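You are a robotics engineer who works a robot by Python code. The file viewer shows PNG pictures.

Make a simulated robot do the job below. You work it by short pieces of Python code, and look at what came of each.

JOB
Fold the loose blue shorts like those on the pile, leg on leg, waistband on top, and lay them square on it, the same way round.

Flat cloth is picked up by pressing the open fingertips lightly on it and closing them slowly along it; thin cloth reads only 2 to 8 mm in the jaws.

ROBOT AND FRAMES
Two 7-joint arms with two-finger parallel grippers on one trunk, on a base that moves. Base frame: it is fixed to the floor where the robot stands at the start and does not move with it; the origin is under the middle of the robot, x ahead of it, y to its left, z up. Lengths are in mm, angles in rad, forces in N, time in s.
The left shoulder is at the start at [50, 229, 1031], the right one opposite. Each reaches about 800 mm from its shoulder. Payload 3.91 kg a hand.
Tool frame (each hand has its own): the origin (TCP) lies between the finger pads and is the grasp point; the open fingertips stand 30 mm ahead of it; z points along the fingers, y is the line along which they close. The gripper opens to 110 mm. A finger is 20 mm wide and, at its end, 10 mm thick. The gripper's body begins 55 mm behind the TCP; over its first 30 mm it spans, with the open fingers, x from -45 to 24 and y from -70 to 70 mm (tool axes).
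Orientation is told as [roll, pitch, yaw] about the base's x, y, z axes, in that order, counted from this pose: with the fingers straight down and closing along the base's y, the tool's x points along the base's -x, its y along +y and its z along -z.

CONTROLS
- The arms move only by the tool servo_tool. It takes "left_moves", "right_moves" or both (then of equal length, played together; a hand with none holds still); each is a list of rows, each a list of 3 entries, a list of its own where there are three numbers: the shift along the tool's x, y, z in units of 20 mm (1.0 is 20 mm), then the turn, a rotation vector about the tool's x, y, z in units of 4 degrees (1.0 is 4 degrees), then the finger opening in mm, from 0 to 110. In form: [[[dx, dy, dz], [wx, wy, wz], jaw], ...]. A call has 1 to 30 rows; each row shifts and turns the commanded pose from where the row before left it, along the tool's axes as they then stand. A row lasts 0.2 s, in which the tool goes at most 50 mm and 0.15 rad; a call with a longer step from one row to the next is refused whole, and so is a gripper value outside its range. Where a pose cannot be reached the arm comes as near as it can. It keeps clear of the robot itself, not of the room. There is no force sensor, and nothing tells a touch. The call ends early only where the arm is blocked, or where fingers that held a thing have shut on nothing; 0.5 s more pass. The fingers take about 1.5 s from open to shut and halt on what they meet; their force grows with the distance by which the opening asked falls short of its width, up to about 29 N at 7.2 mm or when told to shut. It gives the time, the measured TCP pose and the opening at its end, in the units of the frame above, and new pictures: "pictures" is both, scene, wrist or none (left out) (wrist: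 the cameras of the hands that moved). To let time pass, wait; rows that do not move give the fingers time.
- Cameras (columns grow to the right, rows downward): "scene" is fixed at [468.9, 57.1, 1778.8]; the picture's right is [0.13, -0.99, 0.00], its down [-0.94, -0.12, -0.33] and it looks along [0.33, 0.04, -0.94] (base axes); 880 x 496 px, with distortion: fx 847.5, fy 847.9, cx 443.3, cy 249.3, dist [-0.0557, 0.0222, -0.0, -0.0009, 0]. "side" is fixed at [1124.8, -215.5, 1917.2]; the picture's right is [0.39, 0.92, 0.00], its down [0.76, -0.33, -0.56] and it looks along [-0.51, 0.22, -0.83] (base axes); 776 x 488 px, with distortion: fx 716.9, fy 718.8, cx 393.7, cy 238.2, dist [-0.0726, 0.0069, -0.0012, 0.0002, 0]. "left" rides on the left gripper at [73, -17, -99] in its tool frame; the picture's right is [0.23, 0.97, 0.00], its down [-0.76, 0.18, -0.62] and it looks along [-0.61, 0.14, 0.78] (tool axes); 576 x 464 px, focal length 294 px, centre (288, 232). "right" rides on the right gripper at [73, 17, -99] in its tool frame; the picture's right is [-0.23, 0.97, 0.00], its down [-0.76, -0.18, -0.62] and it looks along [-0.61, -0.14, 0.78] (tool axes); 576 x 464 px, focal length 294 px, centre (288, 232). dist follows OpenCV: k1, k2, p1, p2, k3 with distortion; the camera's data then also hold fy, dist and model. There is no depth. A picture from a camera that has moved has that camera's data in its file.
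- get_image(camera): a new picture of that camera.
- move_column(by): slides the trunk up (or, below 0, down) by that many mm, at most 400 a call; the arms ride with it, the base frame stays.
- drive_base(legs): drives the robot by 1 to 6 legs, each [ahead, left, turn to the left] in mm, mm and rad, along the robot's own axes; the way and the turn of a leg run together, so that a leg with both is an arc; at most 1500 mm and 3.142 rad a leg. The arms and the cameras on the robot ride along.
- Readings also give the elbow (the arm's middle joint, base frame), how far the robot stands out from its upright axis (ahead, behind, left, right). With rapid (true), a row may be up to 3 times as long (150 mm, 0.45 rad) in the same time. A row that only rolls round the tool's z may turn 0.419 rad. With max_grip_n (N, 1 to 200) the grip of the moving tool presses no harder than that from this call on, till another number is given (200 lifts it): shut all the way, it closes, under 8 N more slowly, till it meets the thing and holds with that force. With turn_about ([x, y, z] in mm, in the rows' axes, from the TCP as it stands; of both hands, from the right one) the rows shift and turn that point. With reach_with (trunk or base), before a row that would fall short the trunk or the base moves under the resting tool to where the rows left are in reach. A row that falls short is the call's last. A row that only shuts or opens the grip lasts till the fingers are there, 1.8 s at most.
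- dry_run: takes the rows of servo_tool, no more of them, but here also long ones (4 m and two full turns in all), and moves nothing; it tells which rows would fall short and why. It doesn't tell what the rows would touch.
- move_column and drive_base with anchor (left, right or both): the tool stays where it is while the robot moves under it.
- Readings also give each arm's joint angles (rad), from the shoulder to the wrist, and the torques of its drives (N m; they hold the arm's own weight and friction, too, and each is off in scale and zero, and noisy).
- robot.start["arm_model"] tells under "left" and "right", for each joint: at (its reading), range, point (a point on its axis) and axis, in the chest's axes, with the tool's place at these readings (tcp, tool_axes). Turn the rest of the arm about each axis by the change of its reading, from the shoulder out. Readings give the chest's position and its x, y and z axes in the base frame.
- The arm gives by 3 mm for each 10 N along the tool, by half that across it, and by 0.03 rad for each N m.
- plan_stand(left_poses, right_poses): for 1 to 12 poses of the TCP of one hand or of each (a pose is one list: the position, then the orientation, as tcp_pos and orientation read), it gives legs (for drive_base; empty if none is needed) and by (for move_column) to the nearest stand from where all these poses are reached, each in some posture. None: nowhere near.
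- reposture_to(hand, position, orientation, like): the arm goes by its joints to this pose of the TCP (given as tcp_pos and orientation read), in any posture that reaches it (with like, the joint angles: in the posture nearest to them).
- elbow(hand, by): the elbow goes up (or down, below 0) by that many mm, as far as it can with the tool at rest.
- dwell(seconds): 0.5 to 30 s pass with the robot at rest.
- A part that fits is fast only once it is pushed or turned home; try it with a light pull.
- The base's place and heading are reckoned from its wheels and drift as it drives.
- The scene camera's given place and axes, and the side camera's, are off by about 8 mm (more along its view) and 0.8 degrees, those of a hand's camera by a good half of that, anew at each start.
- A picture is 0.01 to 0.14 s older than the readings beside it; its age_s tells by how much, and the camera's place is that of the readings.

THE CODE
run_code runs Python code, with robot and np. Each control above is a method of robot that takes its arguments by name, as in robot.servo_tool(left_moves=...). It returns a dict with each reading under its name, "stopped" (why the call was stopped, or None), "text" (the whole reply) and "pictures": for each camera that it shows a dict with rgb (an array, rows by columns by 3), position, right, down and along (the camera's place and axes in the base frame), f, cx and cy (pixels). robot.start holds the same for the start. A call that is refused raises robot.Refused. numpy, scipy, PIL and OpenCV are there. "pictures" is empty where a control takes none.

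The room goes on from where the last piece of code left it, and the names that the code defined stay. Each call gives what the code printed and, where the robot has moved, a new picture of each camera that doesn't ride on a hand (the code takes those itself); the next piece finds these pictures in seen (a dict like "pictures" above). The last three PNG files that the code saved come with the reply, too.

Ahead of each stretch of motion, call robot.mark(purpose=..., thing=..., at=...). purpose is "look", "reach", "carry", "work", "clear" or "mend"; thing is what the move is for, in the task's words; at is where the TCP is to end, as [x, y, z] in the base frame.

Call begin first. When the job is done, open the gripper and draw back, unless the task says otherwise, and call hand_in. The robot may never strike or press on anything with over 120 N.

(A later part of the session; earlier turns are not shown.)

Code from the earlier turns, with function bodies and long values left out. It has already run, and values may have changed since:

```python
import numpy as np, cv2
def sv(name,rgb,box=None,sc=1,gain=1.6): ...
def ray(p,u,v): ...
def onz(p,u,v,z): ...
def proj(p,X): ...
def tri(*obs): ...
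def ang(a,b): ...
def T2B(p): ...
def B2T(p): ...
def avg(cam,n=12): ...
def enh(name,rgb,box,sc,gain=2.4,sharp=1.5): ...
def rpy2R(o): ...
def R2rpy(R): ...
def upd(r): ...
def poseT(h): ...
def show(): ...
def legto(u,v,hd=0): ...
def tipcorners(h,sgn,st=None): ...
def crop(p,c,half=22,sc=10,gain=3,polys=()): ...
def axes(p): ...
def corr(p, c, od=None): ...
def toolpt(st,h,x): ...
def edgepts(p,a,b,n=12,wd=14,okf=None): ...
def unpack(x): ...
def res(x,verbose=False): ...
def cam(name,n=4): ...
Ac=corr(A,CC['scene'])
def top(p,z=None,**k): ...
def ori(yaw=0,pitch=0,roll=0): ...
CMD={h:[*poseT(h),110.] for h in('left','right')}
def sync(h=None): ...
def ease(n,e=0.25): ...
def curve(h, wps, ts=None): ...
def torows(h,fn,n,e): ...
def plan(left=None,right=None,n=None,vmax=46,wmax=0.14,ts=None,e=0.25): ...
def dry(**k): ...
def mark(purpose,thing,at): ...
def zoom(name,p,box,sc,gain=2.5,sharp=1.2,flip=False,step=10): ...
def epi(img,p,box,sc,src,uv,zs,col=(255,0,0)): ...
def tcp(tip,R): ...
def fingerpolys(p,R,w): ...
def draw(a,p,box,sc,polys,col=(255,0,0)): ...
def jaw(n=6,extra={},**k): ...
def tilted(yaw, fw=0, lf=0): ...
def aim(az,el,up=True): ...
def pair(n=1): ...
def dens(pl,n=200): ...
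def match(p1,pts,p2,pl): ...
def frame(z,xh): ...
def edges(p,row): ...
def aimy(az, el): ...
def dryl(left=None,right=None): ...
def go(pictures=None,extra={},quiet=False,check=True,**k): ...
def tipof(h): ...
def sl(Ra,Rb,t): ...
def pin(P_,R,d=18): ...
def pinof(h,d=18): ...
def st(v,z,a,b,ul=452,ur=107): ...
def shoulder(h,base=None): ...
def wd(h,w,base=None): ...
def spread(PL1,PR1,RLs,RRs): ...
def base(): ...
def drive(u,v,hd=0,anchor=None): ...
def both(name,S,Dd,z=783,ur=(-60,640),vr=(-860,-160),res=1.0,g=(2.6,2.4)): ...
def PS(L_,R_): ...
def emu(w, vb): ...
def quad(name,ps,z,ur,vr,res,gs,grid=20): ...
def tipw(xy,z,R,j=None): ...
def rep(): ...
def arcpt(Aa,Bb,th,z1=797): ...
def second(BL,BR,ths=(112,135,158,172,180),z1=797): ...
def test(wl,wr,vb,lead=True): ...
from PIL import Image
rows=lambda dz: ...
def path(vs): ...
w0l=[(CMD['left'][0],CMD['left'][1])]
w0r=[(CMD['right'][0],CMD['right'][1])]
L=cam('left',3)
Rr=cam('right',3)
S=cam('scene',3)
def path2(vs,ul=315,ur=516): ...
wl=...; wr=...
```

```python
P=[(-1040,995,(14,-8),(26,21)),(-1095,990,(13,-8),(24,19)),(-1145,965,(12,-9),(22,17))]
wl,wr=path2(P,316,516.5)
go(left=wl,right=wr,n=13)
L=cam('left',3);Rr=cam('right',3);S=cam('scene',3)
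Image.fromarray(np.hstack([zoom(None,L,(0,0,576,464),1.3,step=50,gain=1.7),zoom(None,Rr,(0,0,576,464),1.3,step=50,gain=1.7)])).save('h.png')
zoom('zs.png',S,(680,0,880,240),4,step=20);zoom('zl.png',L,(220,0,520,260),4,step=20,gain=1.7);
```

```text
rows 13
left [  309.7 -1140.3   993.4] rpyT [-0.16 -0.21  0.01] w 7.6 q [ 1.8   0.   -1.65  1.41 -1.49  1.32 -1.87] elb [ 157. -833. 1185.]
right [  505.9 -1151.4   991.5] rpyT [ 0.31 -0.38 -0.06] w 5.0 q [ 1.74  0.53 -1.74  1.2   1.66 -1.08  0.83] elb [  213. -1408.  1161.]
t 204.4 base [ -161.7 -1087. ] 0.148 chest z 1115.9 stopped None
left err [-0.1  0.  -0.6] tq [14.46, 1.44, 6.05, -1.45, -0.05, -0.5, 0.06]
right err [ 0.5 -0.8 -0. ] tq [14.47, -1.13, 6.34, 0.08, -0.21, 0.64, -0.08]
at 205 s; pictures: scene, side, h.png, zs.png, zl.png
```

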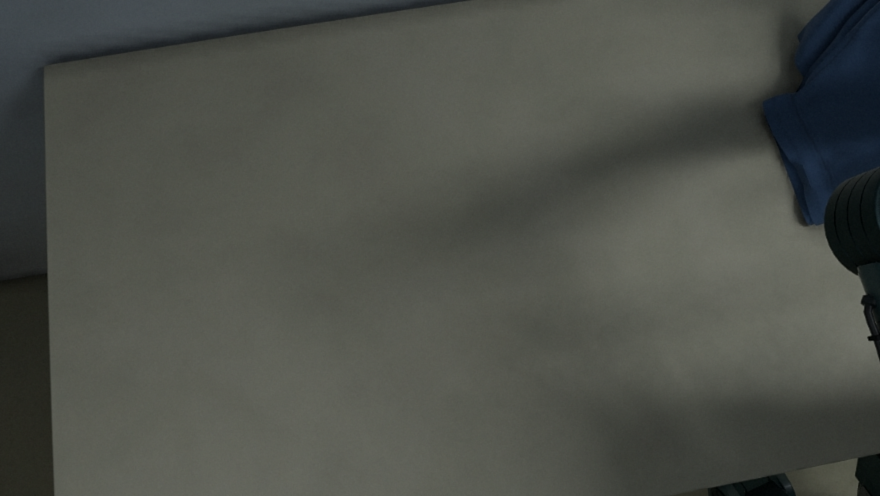

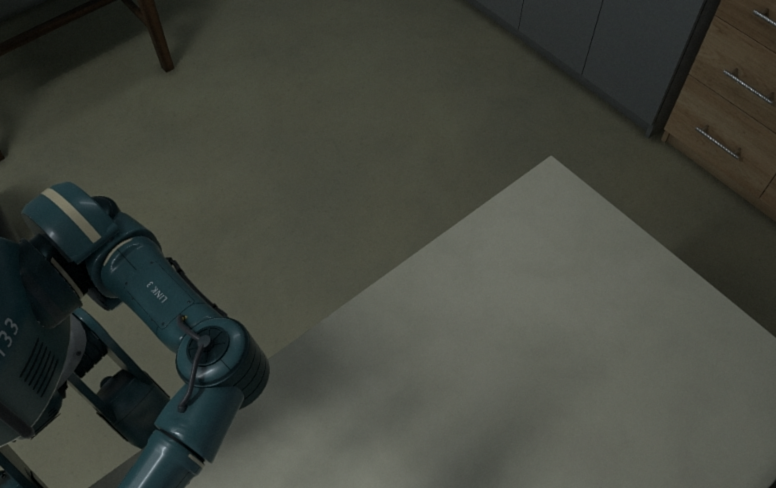

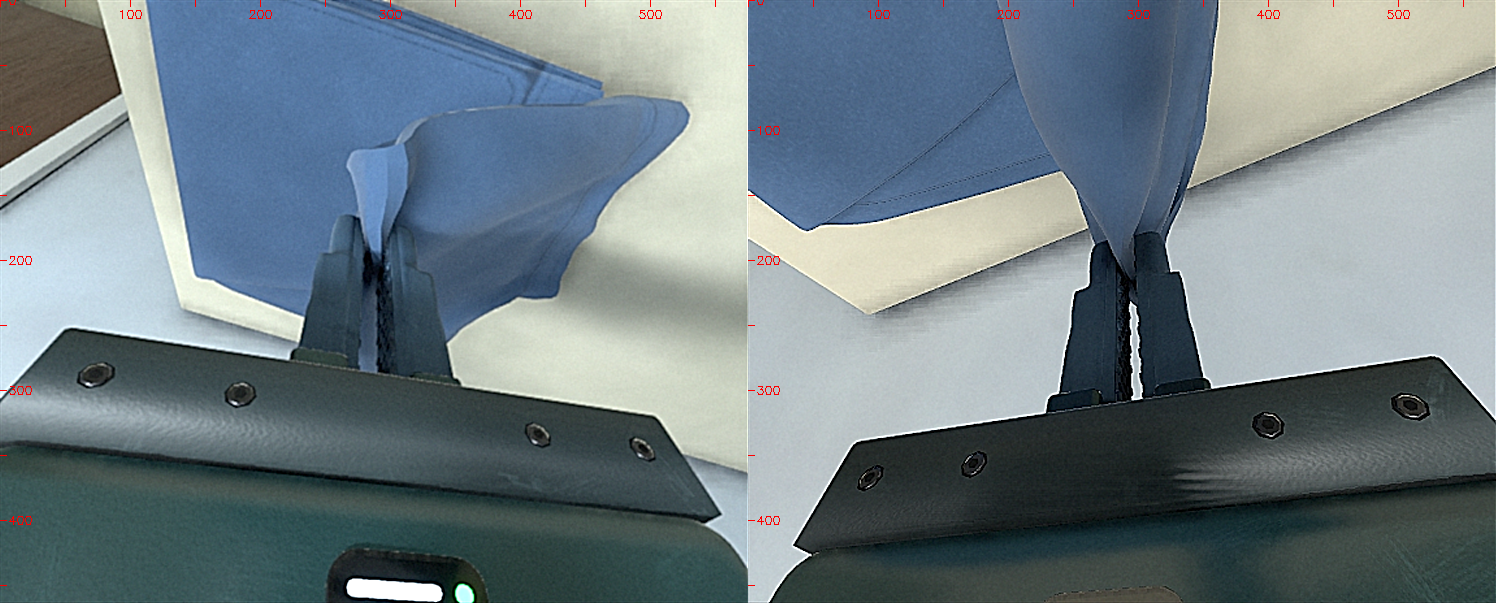

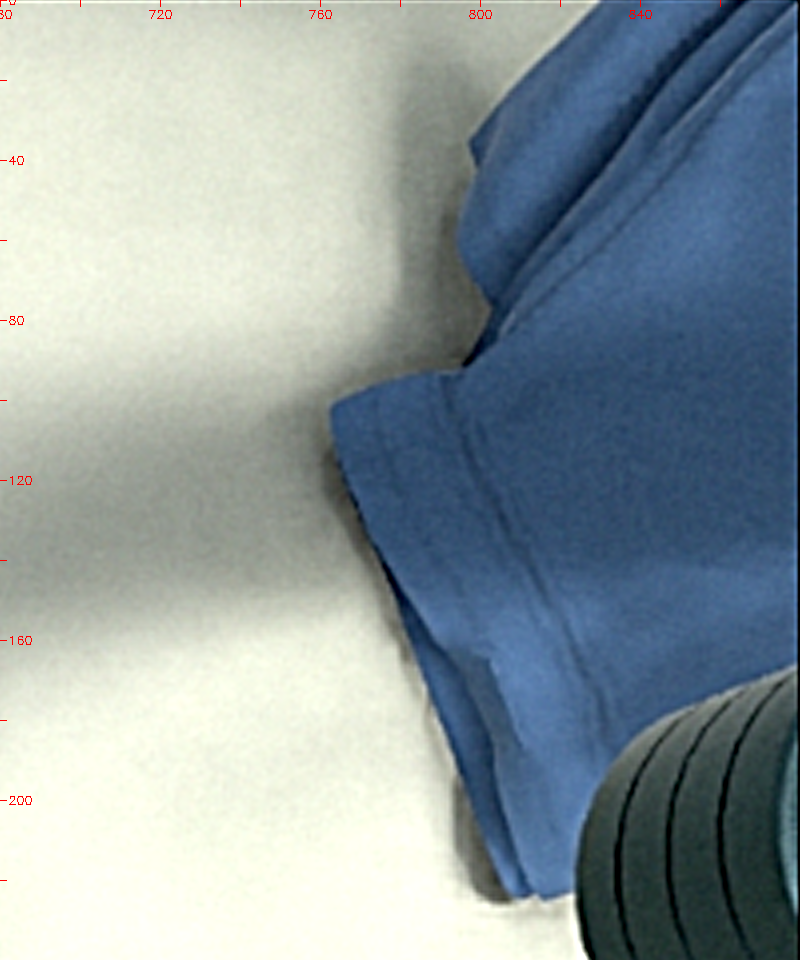

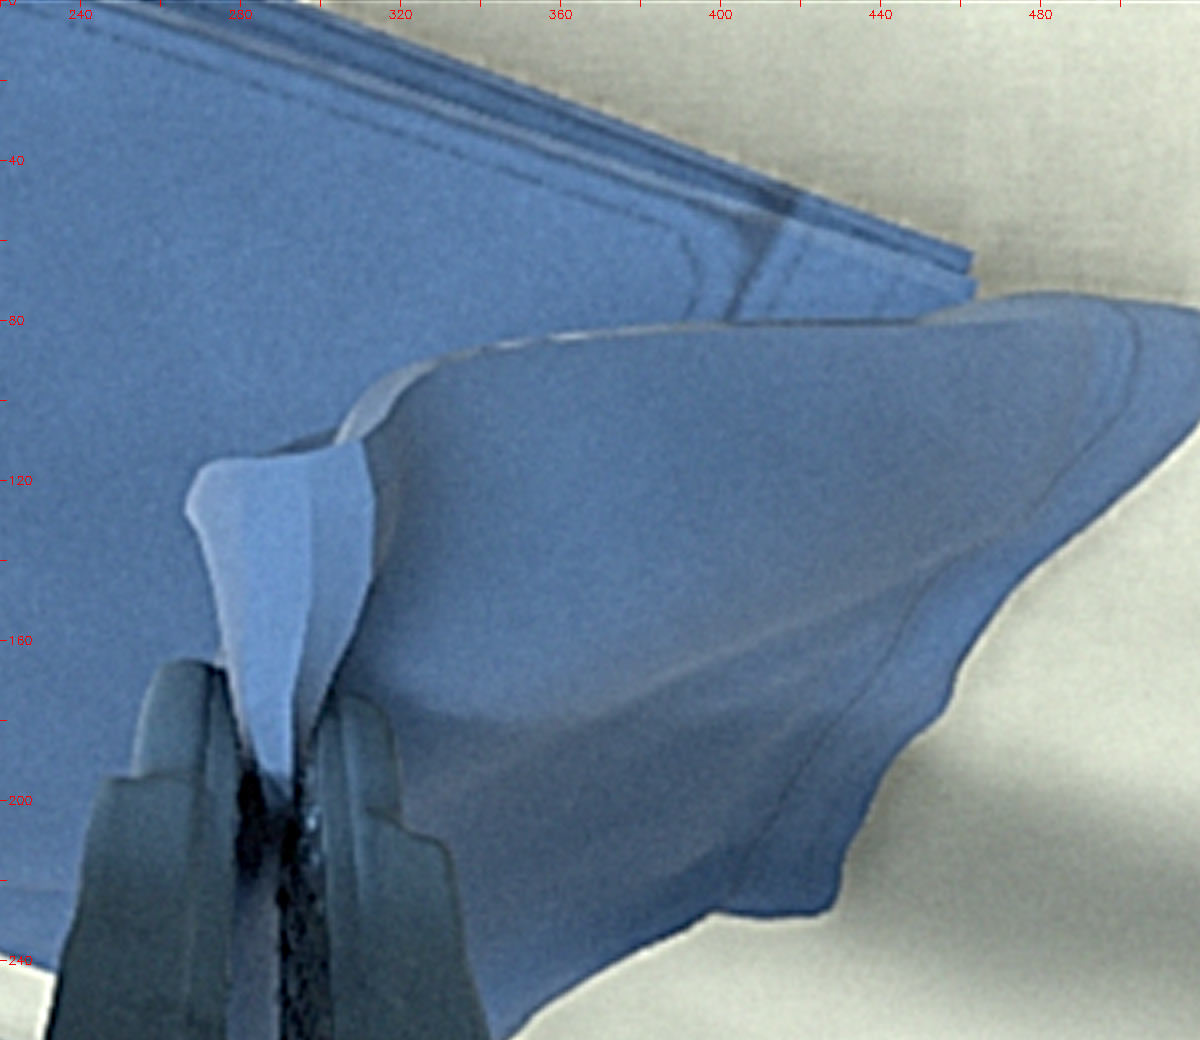

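```python
L3,R3=L,Rr
quad('q.png',[L,Rr],829,(230,640),(-1400,-900),0.7,(1.5,1.5),grid=25)
Sx=S
Image.fromarray(np.hstack([top(S,800,ur=(230,640),vr=(-1140,-880),res=0.5,gain=2.4,grid=25),top(Ac,829,ur=(230,640),vr=(-1140,-880),res=0.5,gain=2.4,grid=25)])).save('b.png')
```

```text
at 205 s; pictures: q.png, b.png
```

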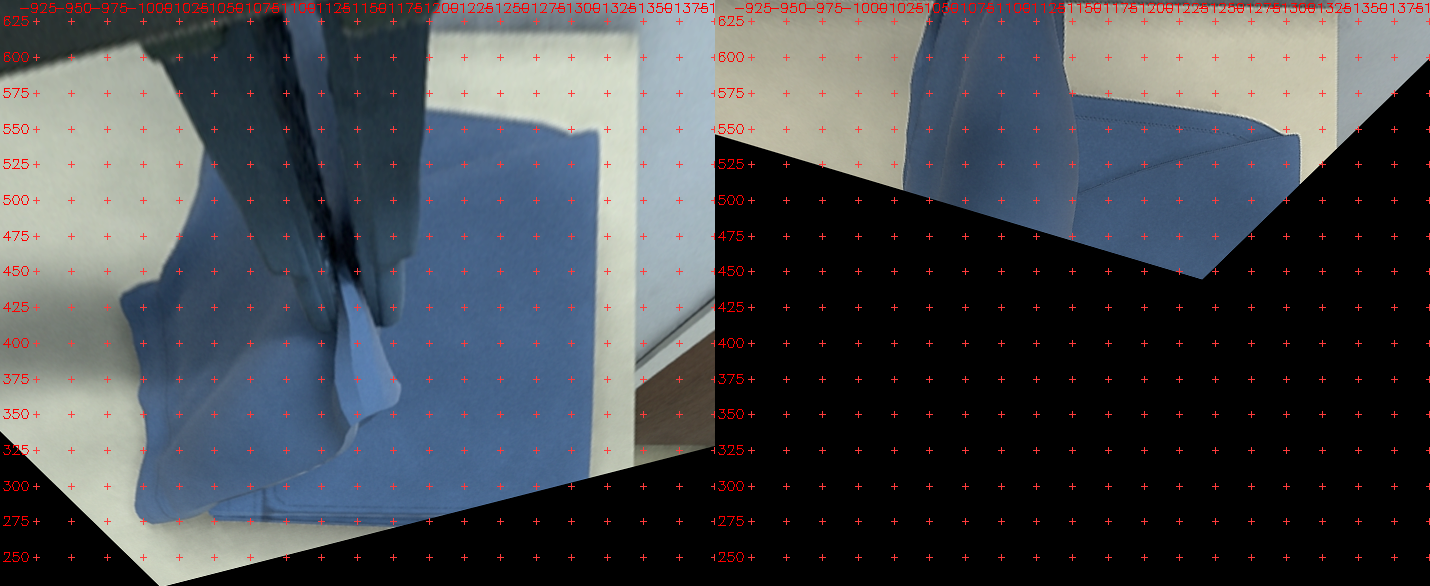

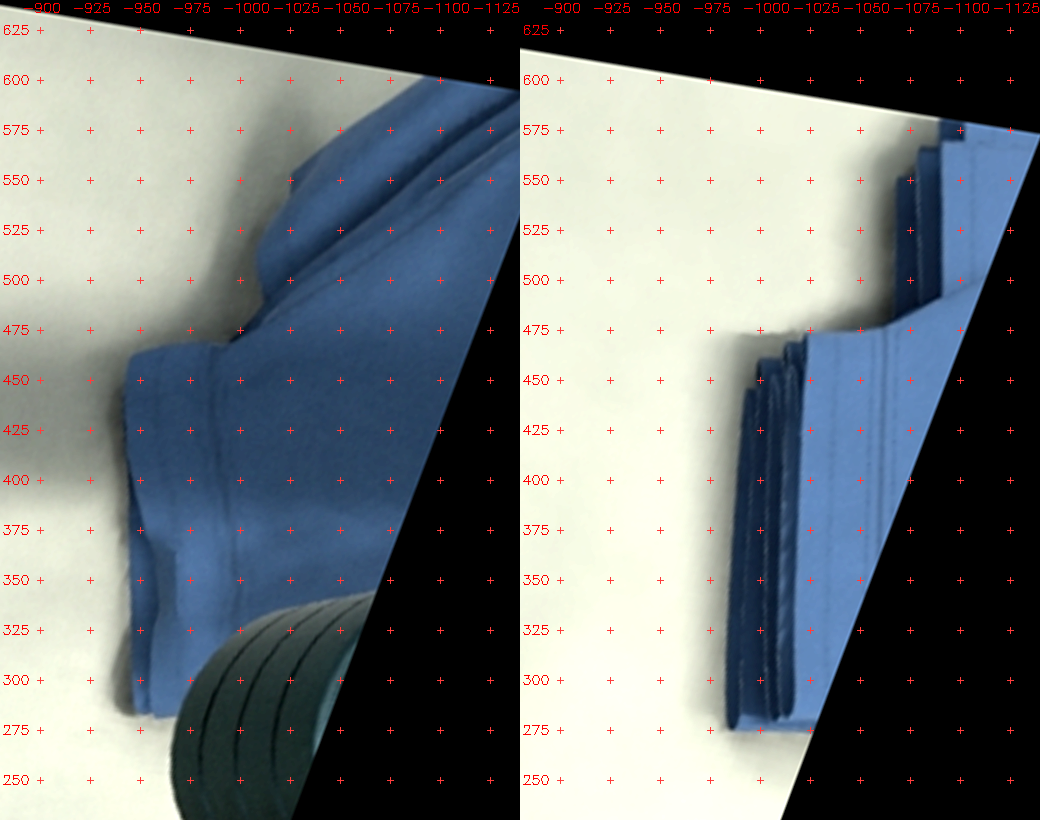

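```python
P=[(-1195,925,(12,-12),(19,17)),(-1240,888,(11,-16),(17,18)),(-1272,864,(11,-19),(15,20))]
wl,wr=path2(P,315,516)
go(left=wl,right=wr,n=12)
L=cam('left',3);Rr=cam('right',3);S=cam('scene',3)
Image.fromarray(np.hstack([zoom(None,L,(0,0,576,464),1.3,step=50,gain=1.7),zoom(None,Rr,(0,0,576,464),1.3,step=50,gain=1.7)])).save('h.png')
Image.fromarray(np.hstack([zoom(None,S,(740,0,880,240),4,step=20),zoom(None,Ac,(740,0,880,240),4,step=20)])).save('zs.png')
quad('q.png',[L,Rr],832,(230,640),(-1400,-900),0.7,(1.5,1.5),grid=50)
```

```text
rows 12
left [  309.2 -1262.3   891.6] rpyT [-0.33 -0.19  0.03] w 7.6 q [ 1.57 -0.31 -1.74  1.08 -1.58  1.05 -1.88] elb [ 157. -928. 1110.]
right [  508.3 -1279.1   891.6] rpyT [ 0.35 -0.25 -0.05] w 5.0 q [ 1.54  0.74 -1.7   1.1   1.82 -1.04  0.44] elb [  190. -1467.  1105.]
t 207.5 base [ -161.7 -1087. ] 0.148 chest z 1115.2 stopped None
left err [-0.1  0.  -0.2] tq [14.51, -0.01, 5.43, -0.18, -0.04, -0.74, 0.04]
right err [-0.1  0.   0.4] tq [13.65, 0.53, 5.71, 0.72, -0.12, 0.44, 0.02]
at 207 s; pictures: scene, side, h.png, zs.png, q.png
```

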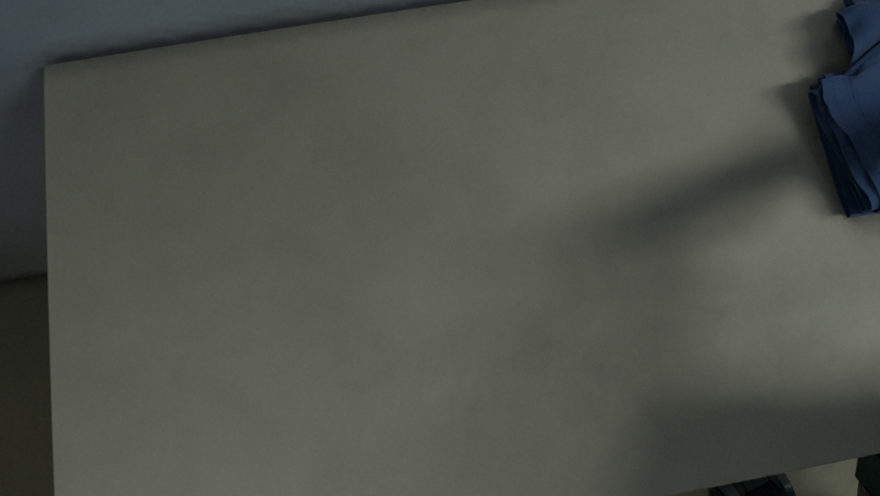

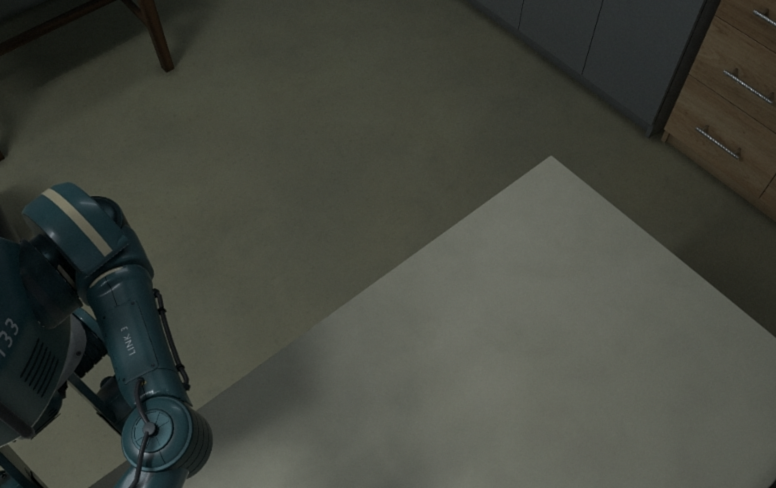

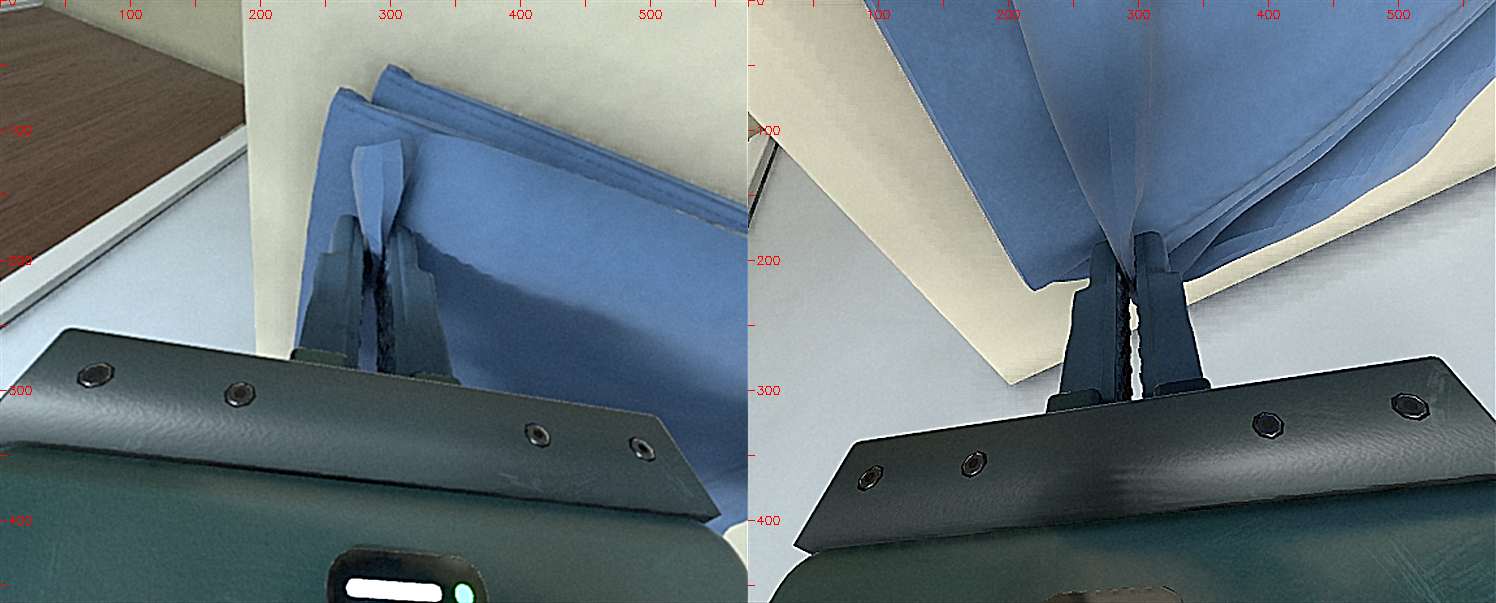

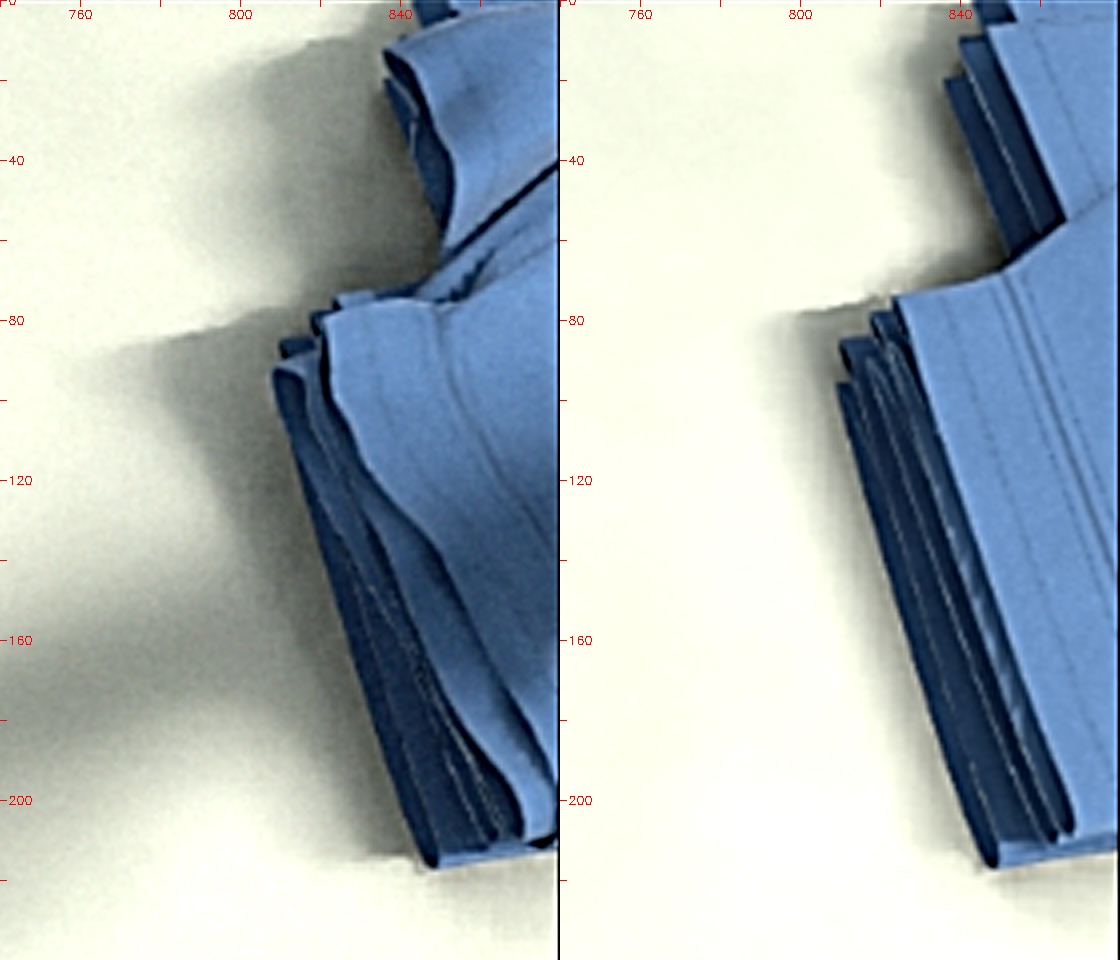

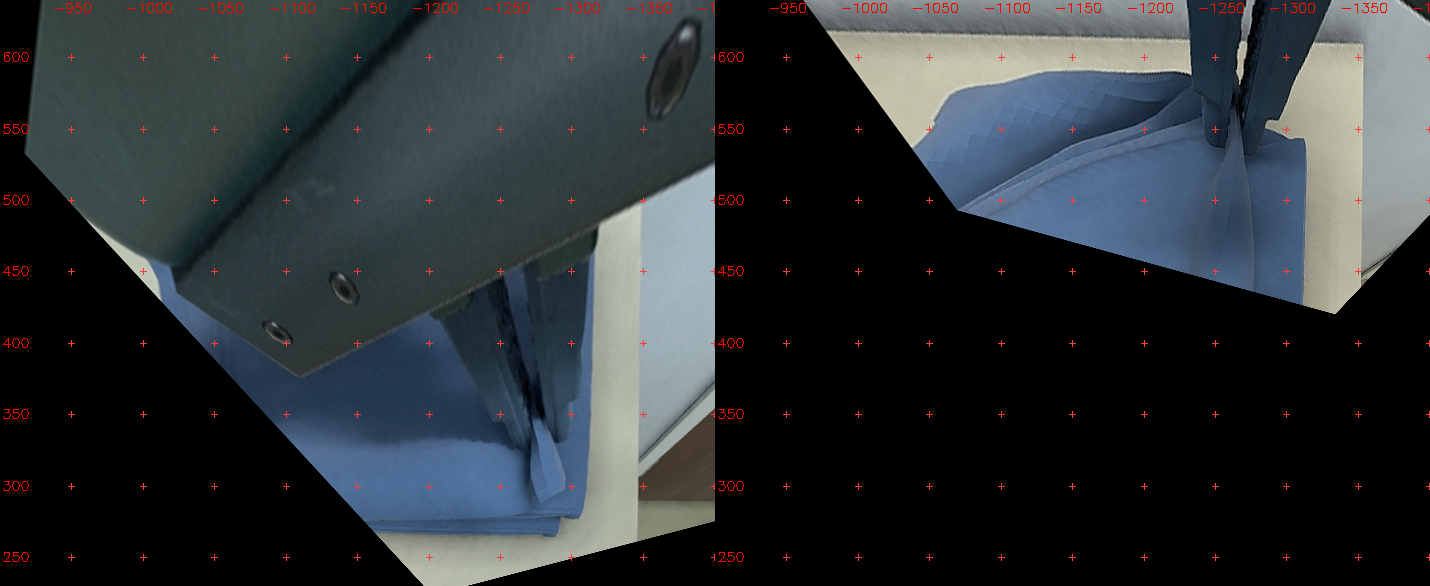

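```python
wl=[tipw((321,-1283),851,tilted(0,10,-20))];wr=[tipw((521.5,-1290),851,tilted(0,13,28))]
go(left=wl,right=wr,n=6)
L=cam('left',3);Rr=cam('right',3);S=cam('scene',3)
Image.fromarray(np.hstack([zoom(None,L,(0,0,576,464),1.3,step=50,gain=1.7),zoom(None,Rr,(0,0,576,464),1.3,step=50,gain=1.7)])).save('h.png')
Image.fromarray(np.hstack([zoom(None,S,(740,0,880,240),4,step=20),zoom(None,Ac,(740,0,880,240),4,step=20)])).save('zs.png')
quad('q.png',[L,Rr],832,(230,640),(-1400,-900),0.7,(1.5,1.5),grid=50)
```

```text
rows 6
left [  315.3 -1272.6   879.6] rpyT [-0.35 -0.17  0.03] w 7.6 q [ 1.52 -0.35 -1.74  0.98 -1.57  1.04 -1.94] elb [ 154. -941. 1099.]
right [  514.7 -1303.1   877.3] rpyT [ 0.49 -0.22 -0.06] w 5.0 q [ 1.44  0.75 -1.59  0.94  1.98 -1.07  0.2 ] elb [  186. -1470.  1084.]
t 209.2 base [ -161.7 -1087. ] 0.148 chest z 1115.2 stopped None
left err [-0.6  0.2  0.9] tq [12.56, -0.05, 4.43, -0.23, 0.03, -0.6, 0.09]
right err [-0.3  0.9  0.6] tq [13.88, 2.16, 5.34, 0.5, -0.12, 0.58, 0.0]
at 209 s; pictures: scene, side, h.png, zs.png, q.png
```

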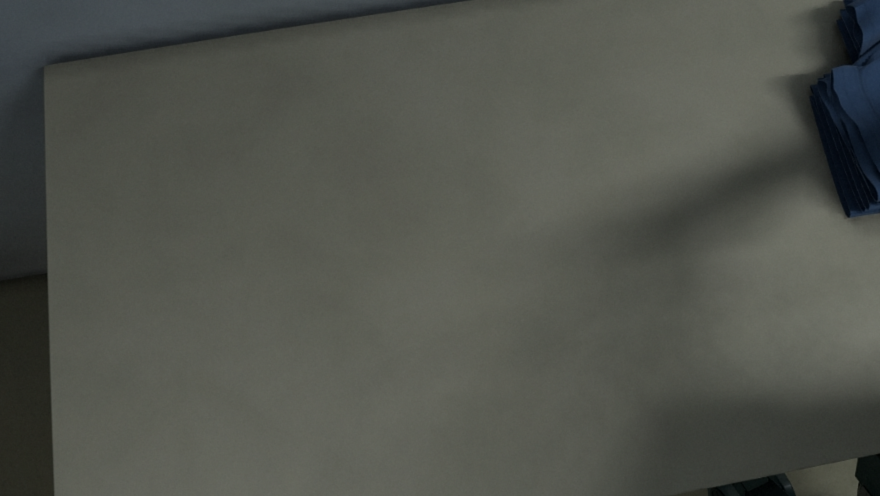

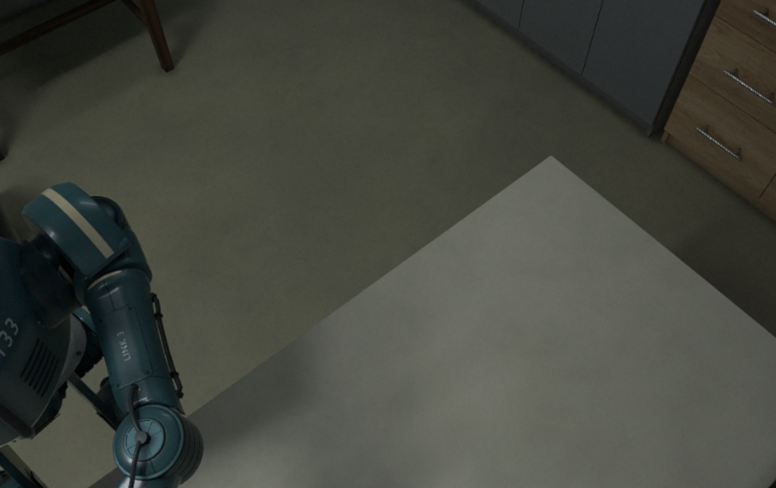

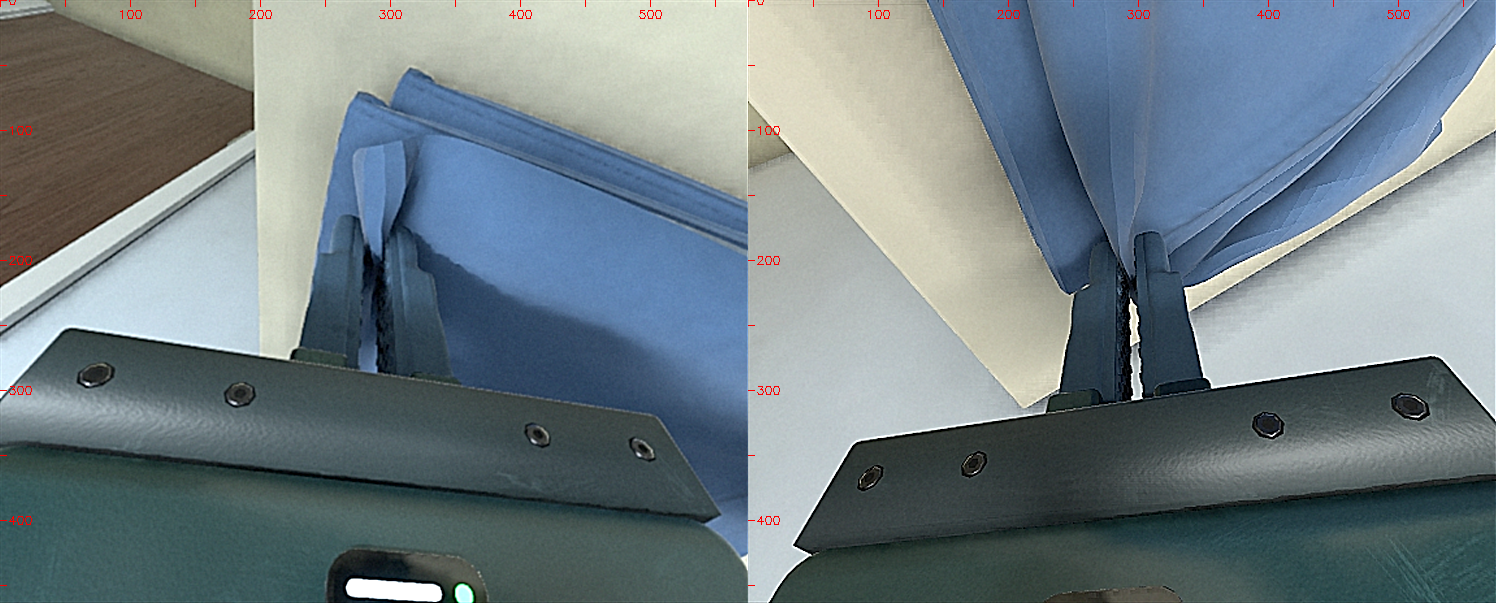

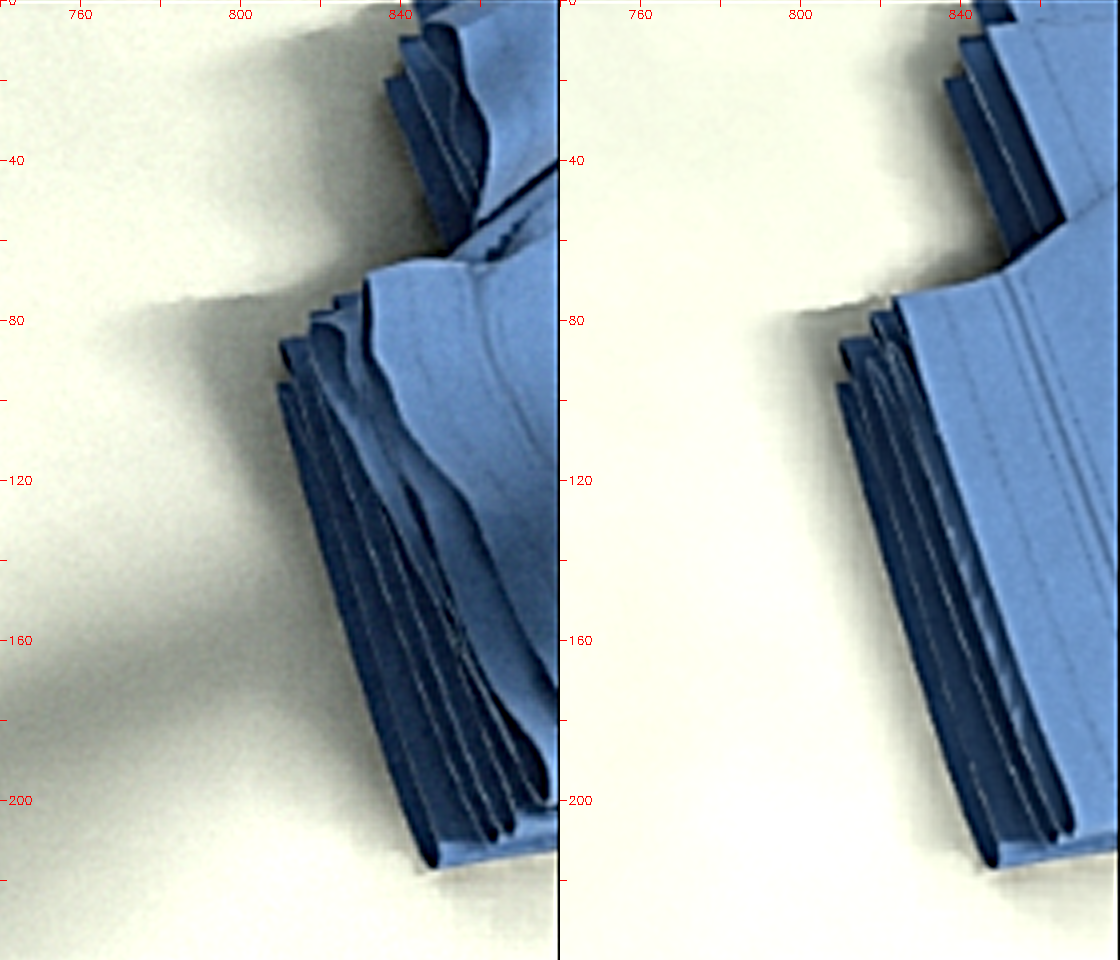

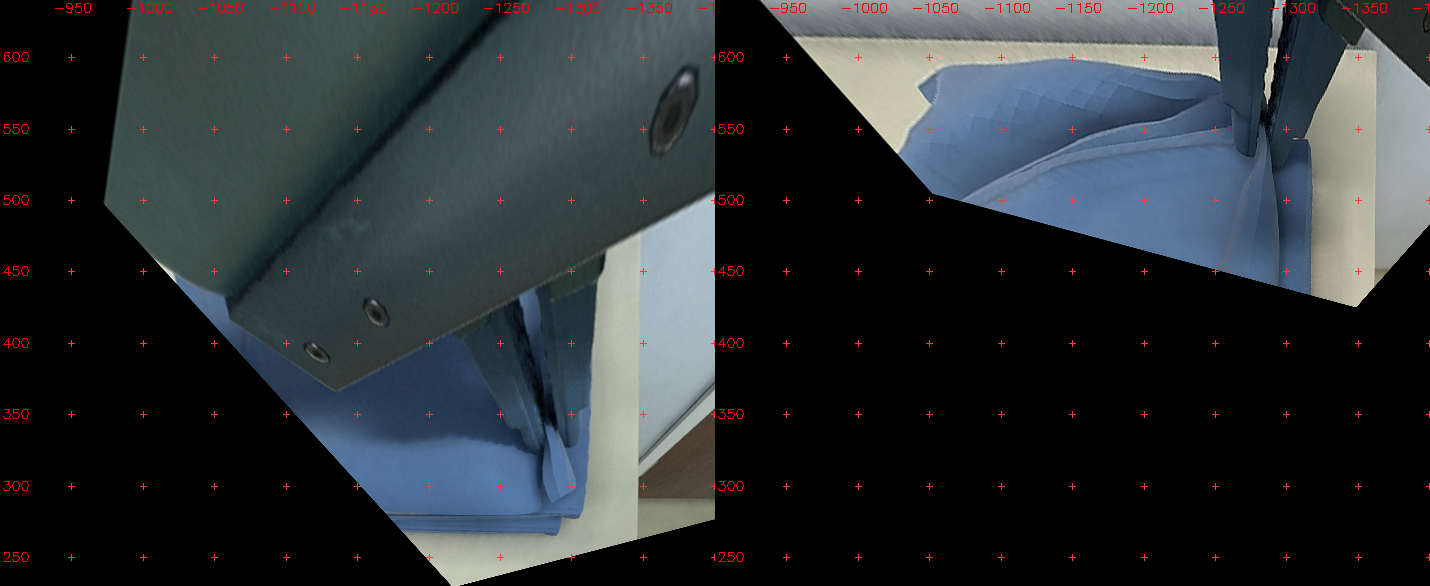

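```python
mark('clear','the folded blue shorts on the pile',(290,-1270,990))
wl=[tipw((321,-1292),856,tilted(0,10,-22),28)];wr=[tipw((521.5,-1296),858,tilted(0,13,28),28)]
dry(left=wl,right=wr,n=5)
go(left=wl,right=wr,n=5)
L=cam('left',3);Rr=cam('right',3);S=cam('scene',3)
Image.fromarray(np.hstack([zoom(None,L,(0,0,576,464),1.3,step=50,gain=1.7),zoom(None,Rr,(0,0,576,464),1.3,step=50,gain=1.7)])).save('h.png')
Image.fromarray(np.hstack([zoom(None,S,(740,0,880,240),4,step=20),zoom(None,Ac,(740,0,880,240),4,step=20)])).save('zs.png')
```

```text
rows 5
every row is in reach
rows 5
left [  316.  -1280.6   883.4] rpyT [-0.38 -0.17  0.03] w 28.1 q [ 1.52 -0.36 -1.72  0.97 -1.56  1.02 -1.95] elb [ 153. -942. 1097.]
right [  515.5 -1309.8   884.4] rpyT [ 0.5  -0.22 -0.06] w 28.4 q [ 1.45  0.76 -1.58  0.94  1.99 -1.09  0.19] elb [  184. -1474.  1086.]
t 210.7 base [ -161.7 -1087. ] 0.148 chest z 1115.2 stopped None
left err [0.  0.3 0. ] tq [13.32, -0.5, 4.5, -0.68, -0.02, -0.51, 0.02]
right err [0.5 0.2 0.7] tq [13.02, 0.96, 5.48, 1.47, 0.19, 0.46, 0.02]
at 211 s; pictures: scene, side, h.png, zs.png
```

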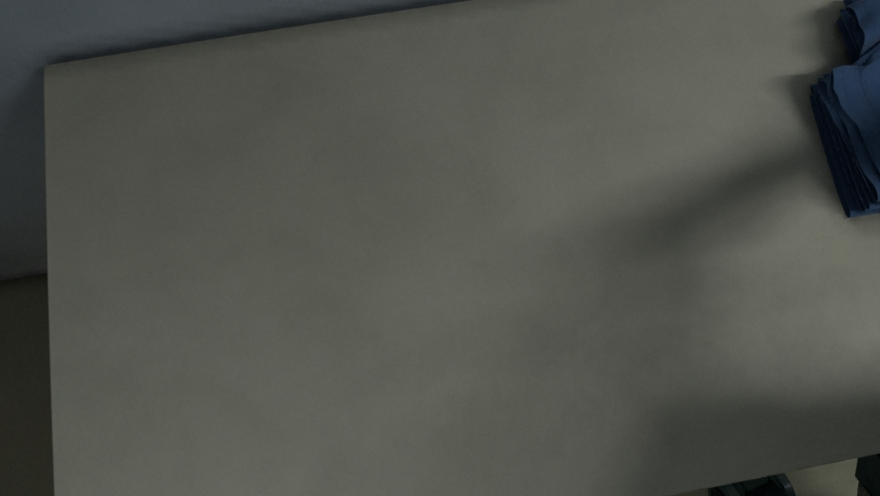

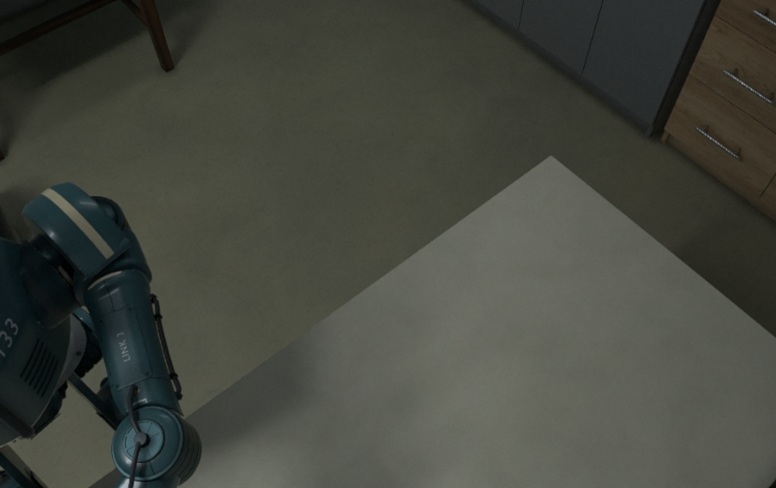

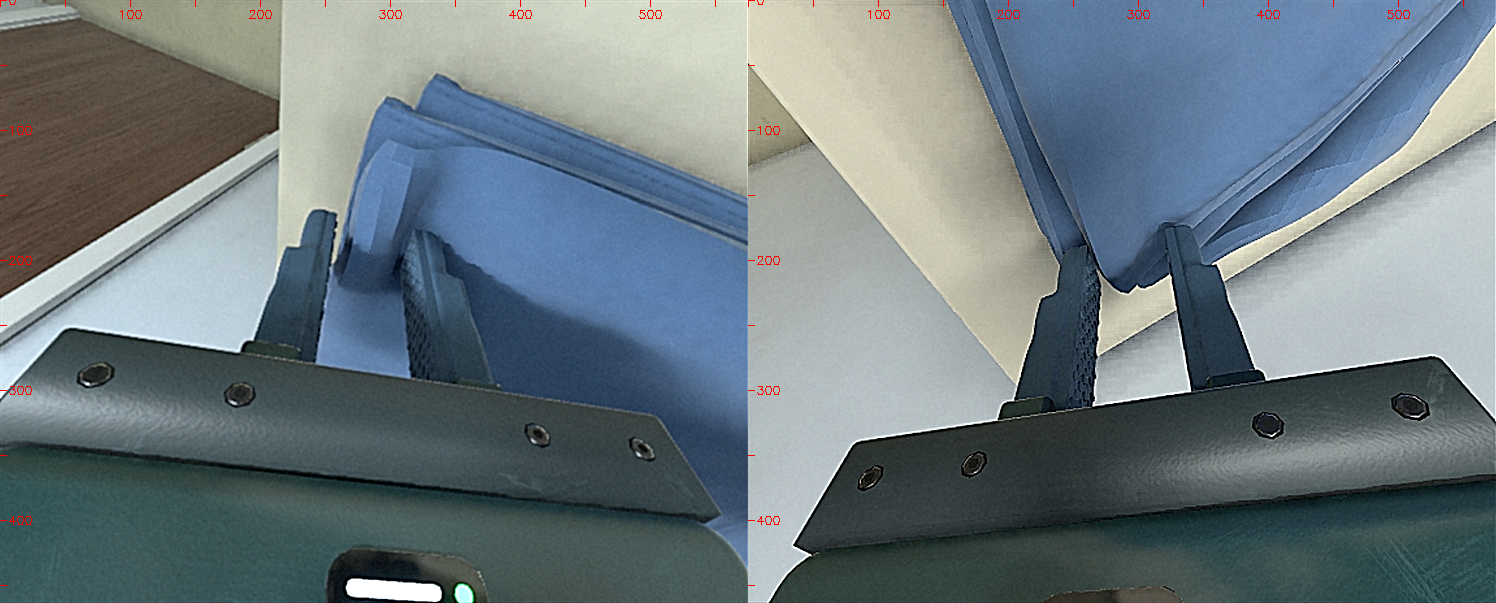

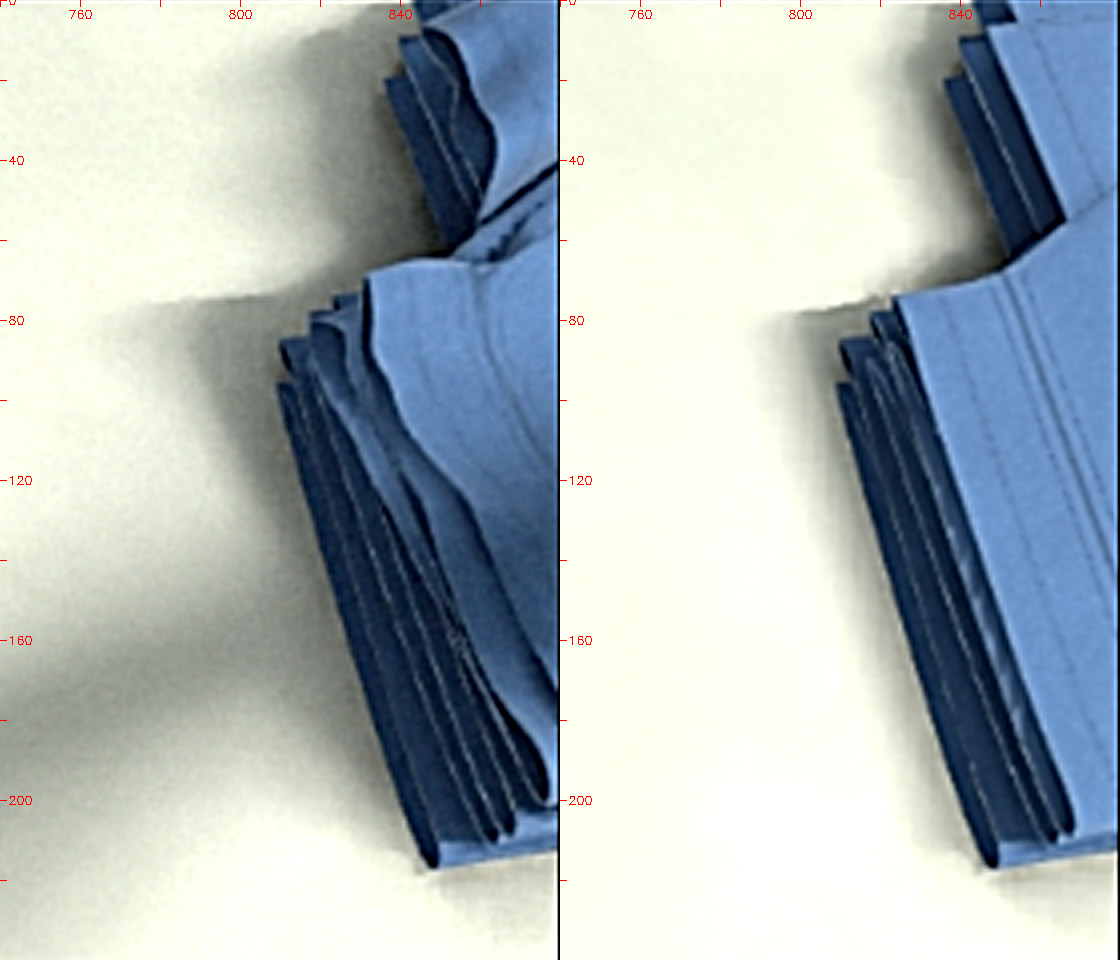

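```python
wl=[tipw((321,-1298),885,tilted(0,10,-24),34),tipw((315,-1265),960,tilted(0,7,-18),65),tipw((310,-1175),1040,tilted(0,0,-4),100)]
wr=[tipw((518,-1312),888,tilted(0,13,28),34),tipw((505,-1335),960,tilted(0,9,25),65),tipw((470,-1360),1040,tilted(0,3,20),100)]
dry(left=wl,right=wr,n=11,ts=[0.3,0.62,1])
go(left=wl,right=wr,n=11,ts=[0.3,0.62,1])
L=cam('left',5);Rr=cam('right',5);S=cam('scene',3)
Image.fromarray(np.hstack([zoom(None,L,(0,0,576,464),1.3,step=50,gain=1.7),zoom(None,Rr,(0,0,576,464),1.3,step=50,gain=1.7)])).save('h.png')
Image.fromarray(np.hstack([zoom(None,S,(740,0,880,240),4,step=20),zoom(None,Ac,(740,0,880,240),4,step=20)])).save('zs.png')
quad('q.png',[L,Rr],848,(230,640),(-1400,-900),0.7,(1.5,1.5),grid=50)
```

```text
rows 11
every row is in reach
rows 11
left [  310.  -1173.3  1070.2] rpyT [-0.07  0.    0.  ] w 100.3 q [ 1.88 -0.25 -1.52  0.92 -1.28  1.67 -2.08] elb [ 147. -913. 1207.]
right [  468.1 -1370.7  1068.5] rpyT [ 0.35 -0.05 -0.01] w 100.7 q [ 1.83  0.82 -1.58  0.91  1.93 -1.66  0.31] elb [  171. -1488.  1174.]
t 213.3 base [ -161.7 -1087. ] 0.148 chest z 1116.7 stopped None
left err [-0.  -0.4  0.3] tq [13.54, 1.88, 3.85, -1.91, -0.04, -0.03, 0.01]
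right err [-0.3 -0.5  0.3] tq [12.13, -2.83, 5.19, 0.63, 0.27, 0.21, -0.09]
at 213 s; pictures: scene, side, h.png, zs.png, q.png
```

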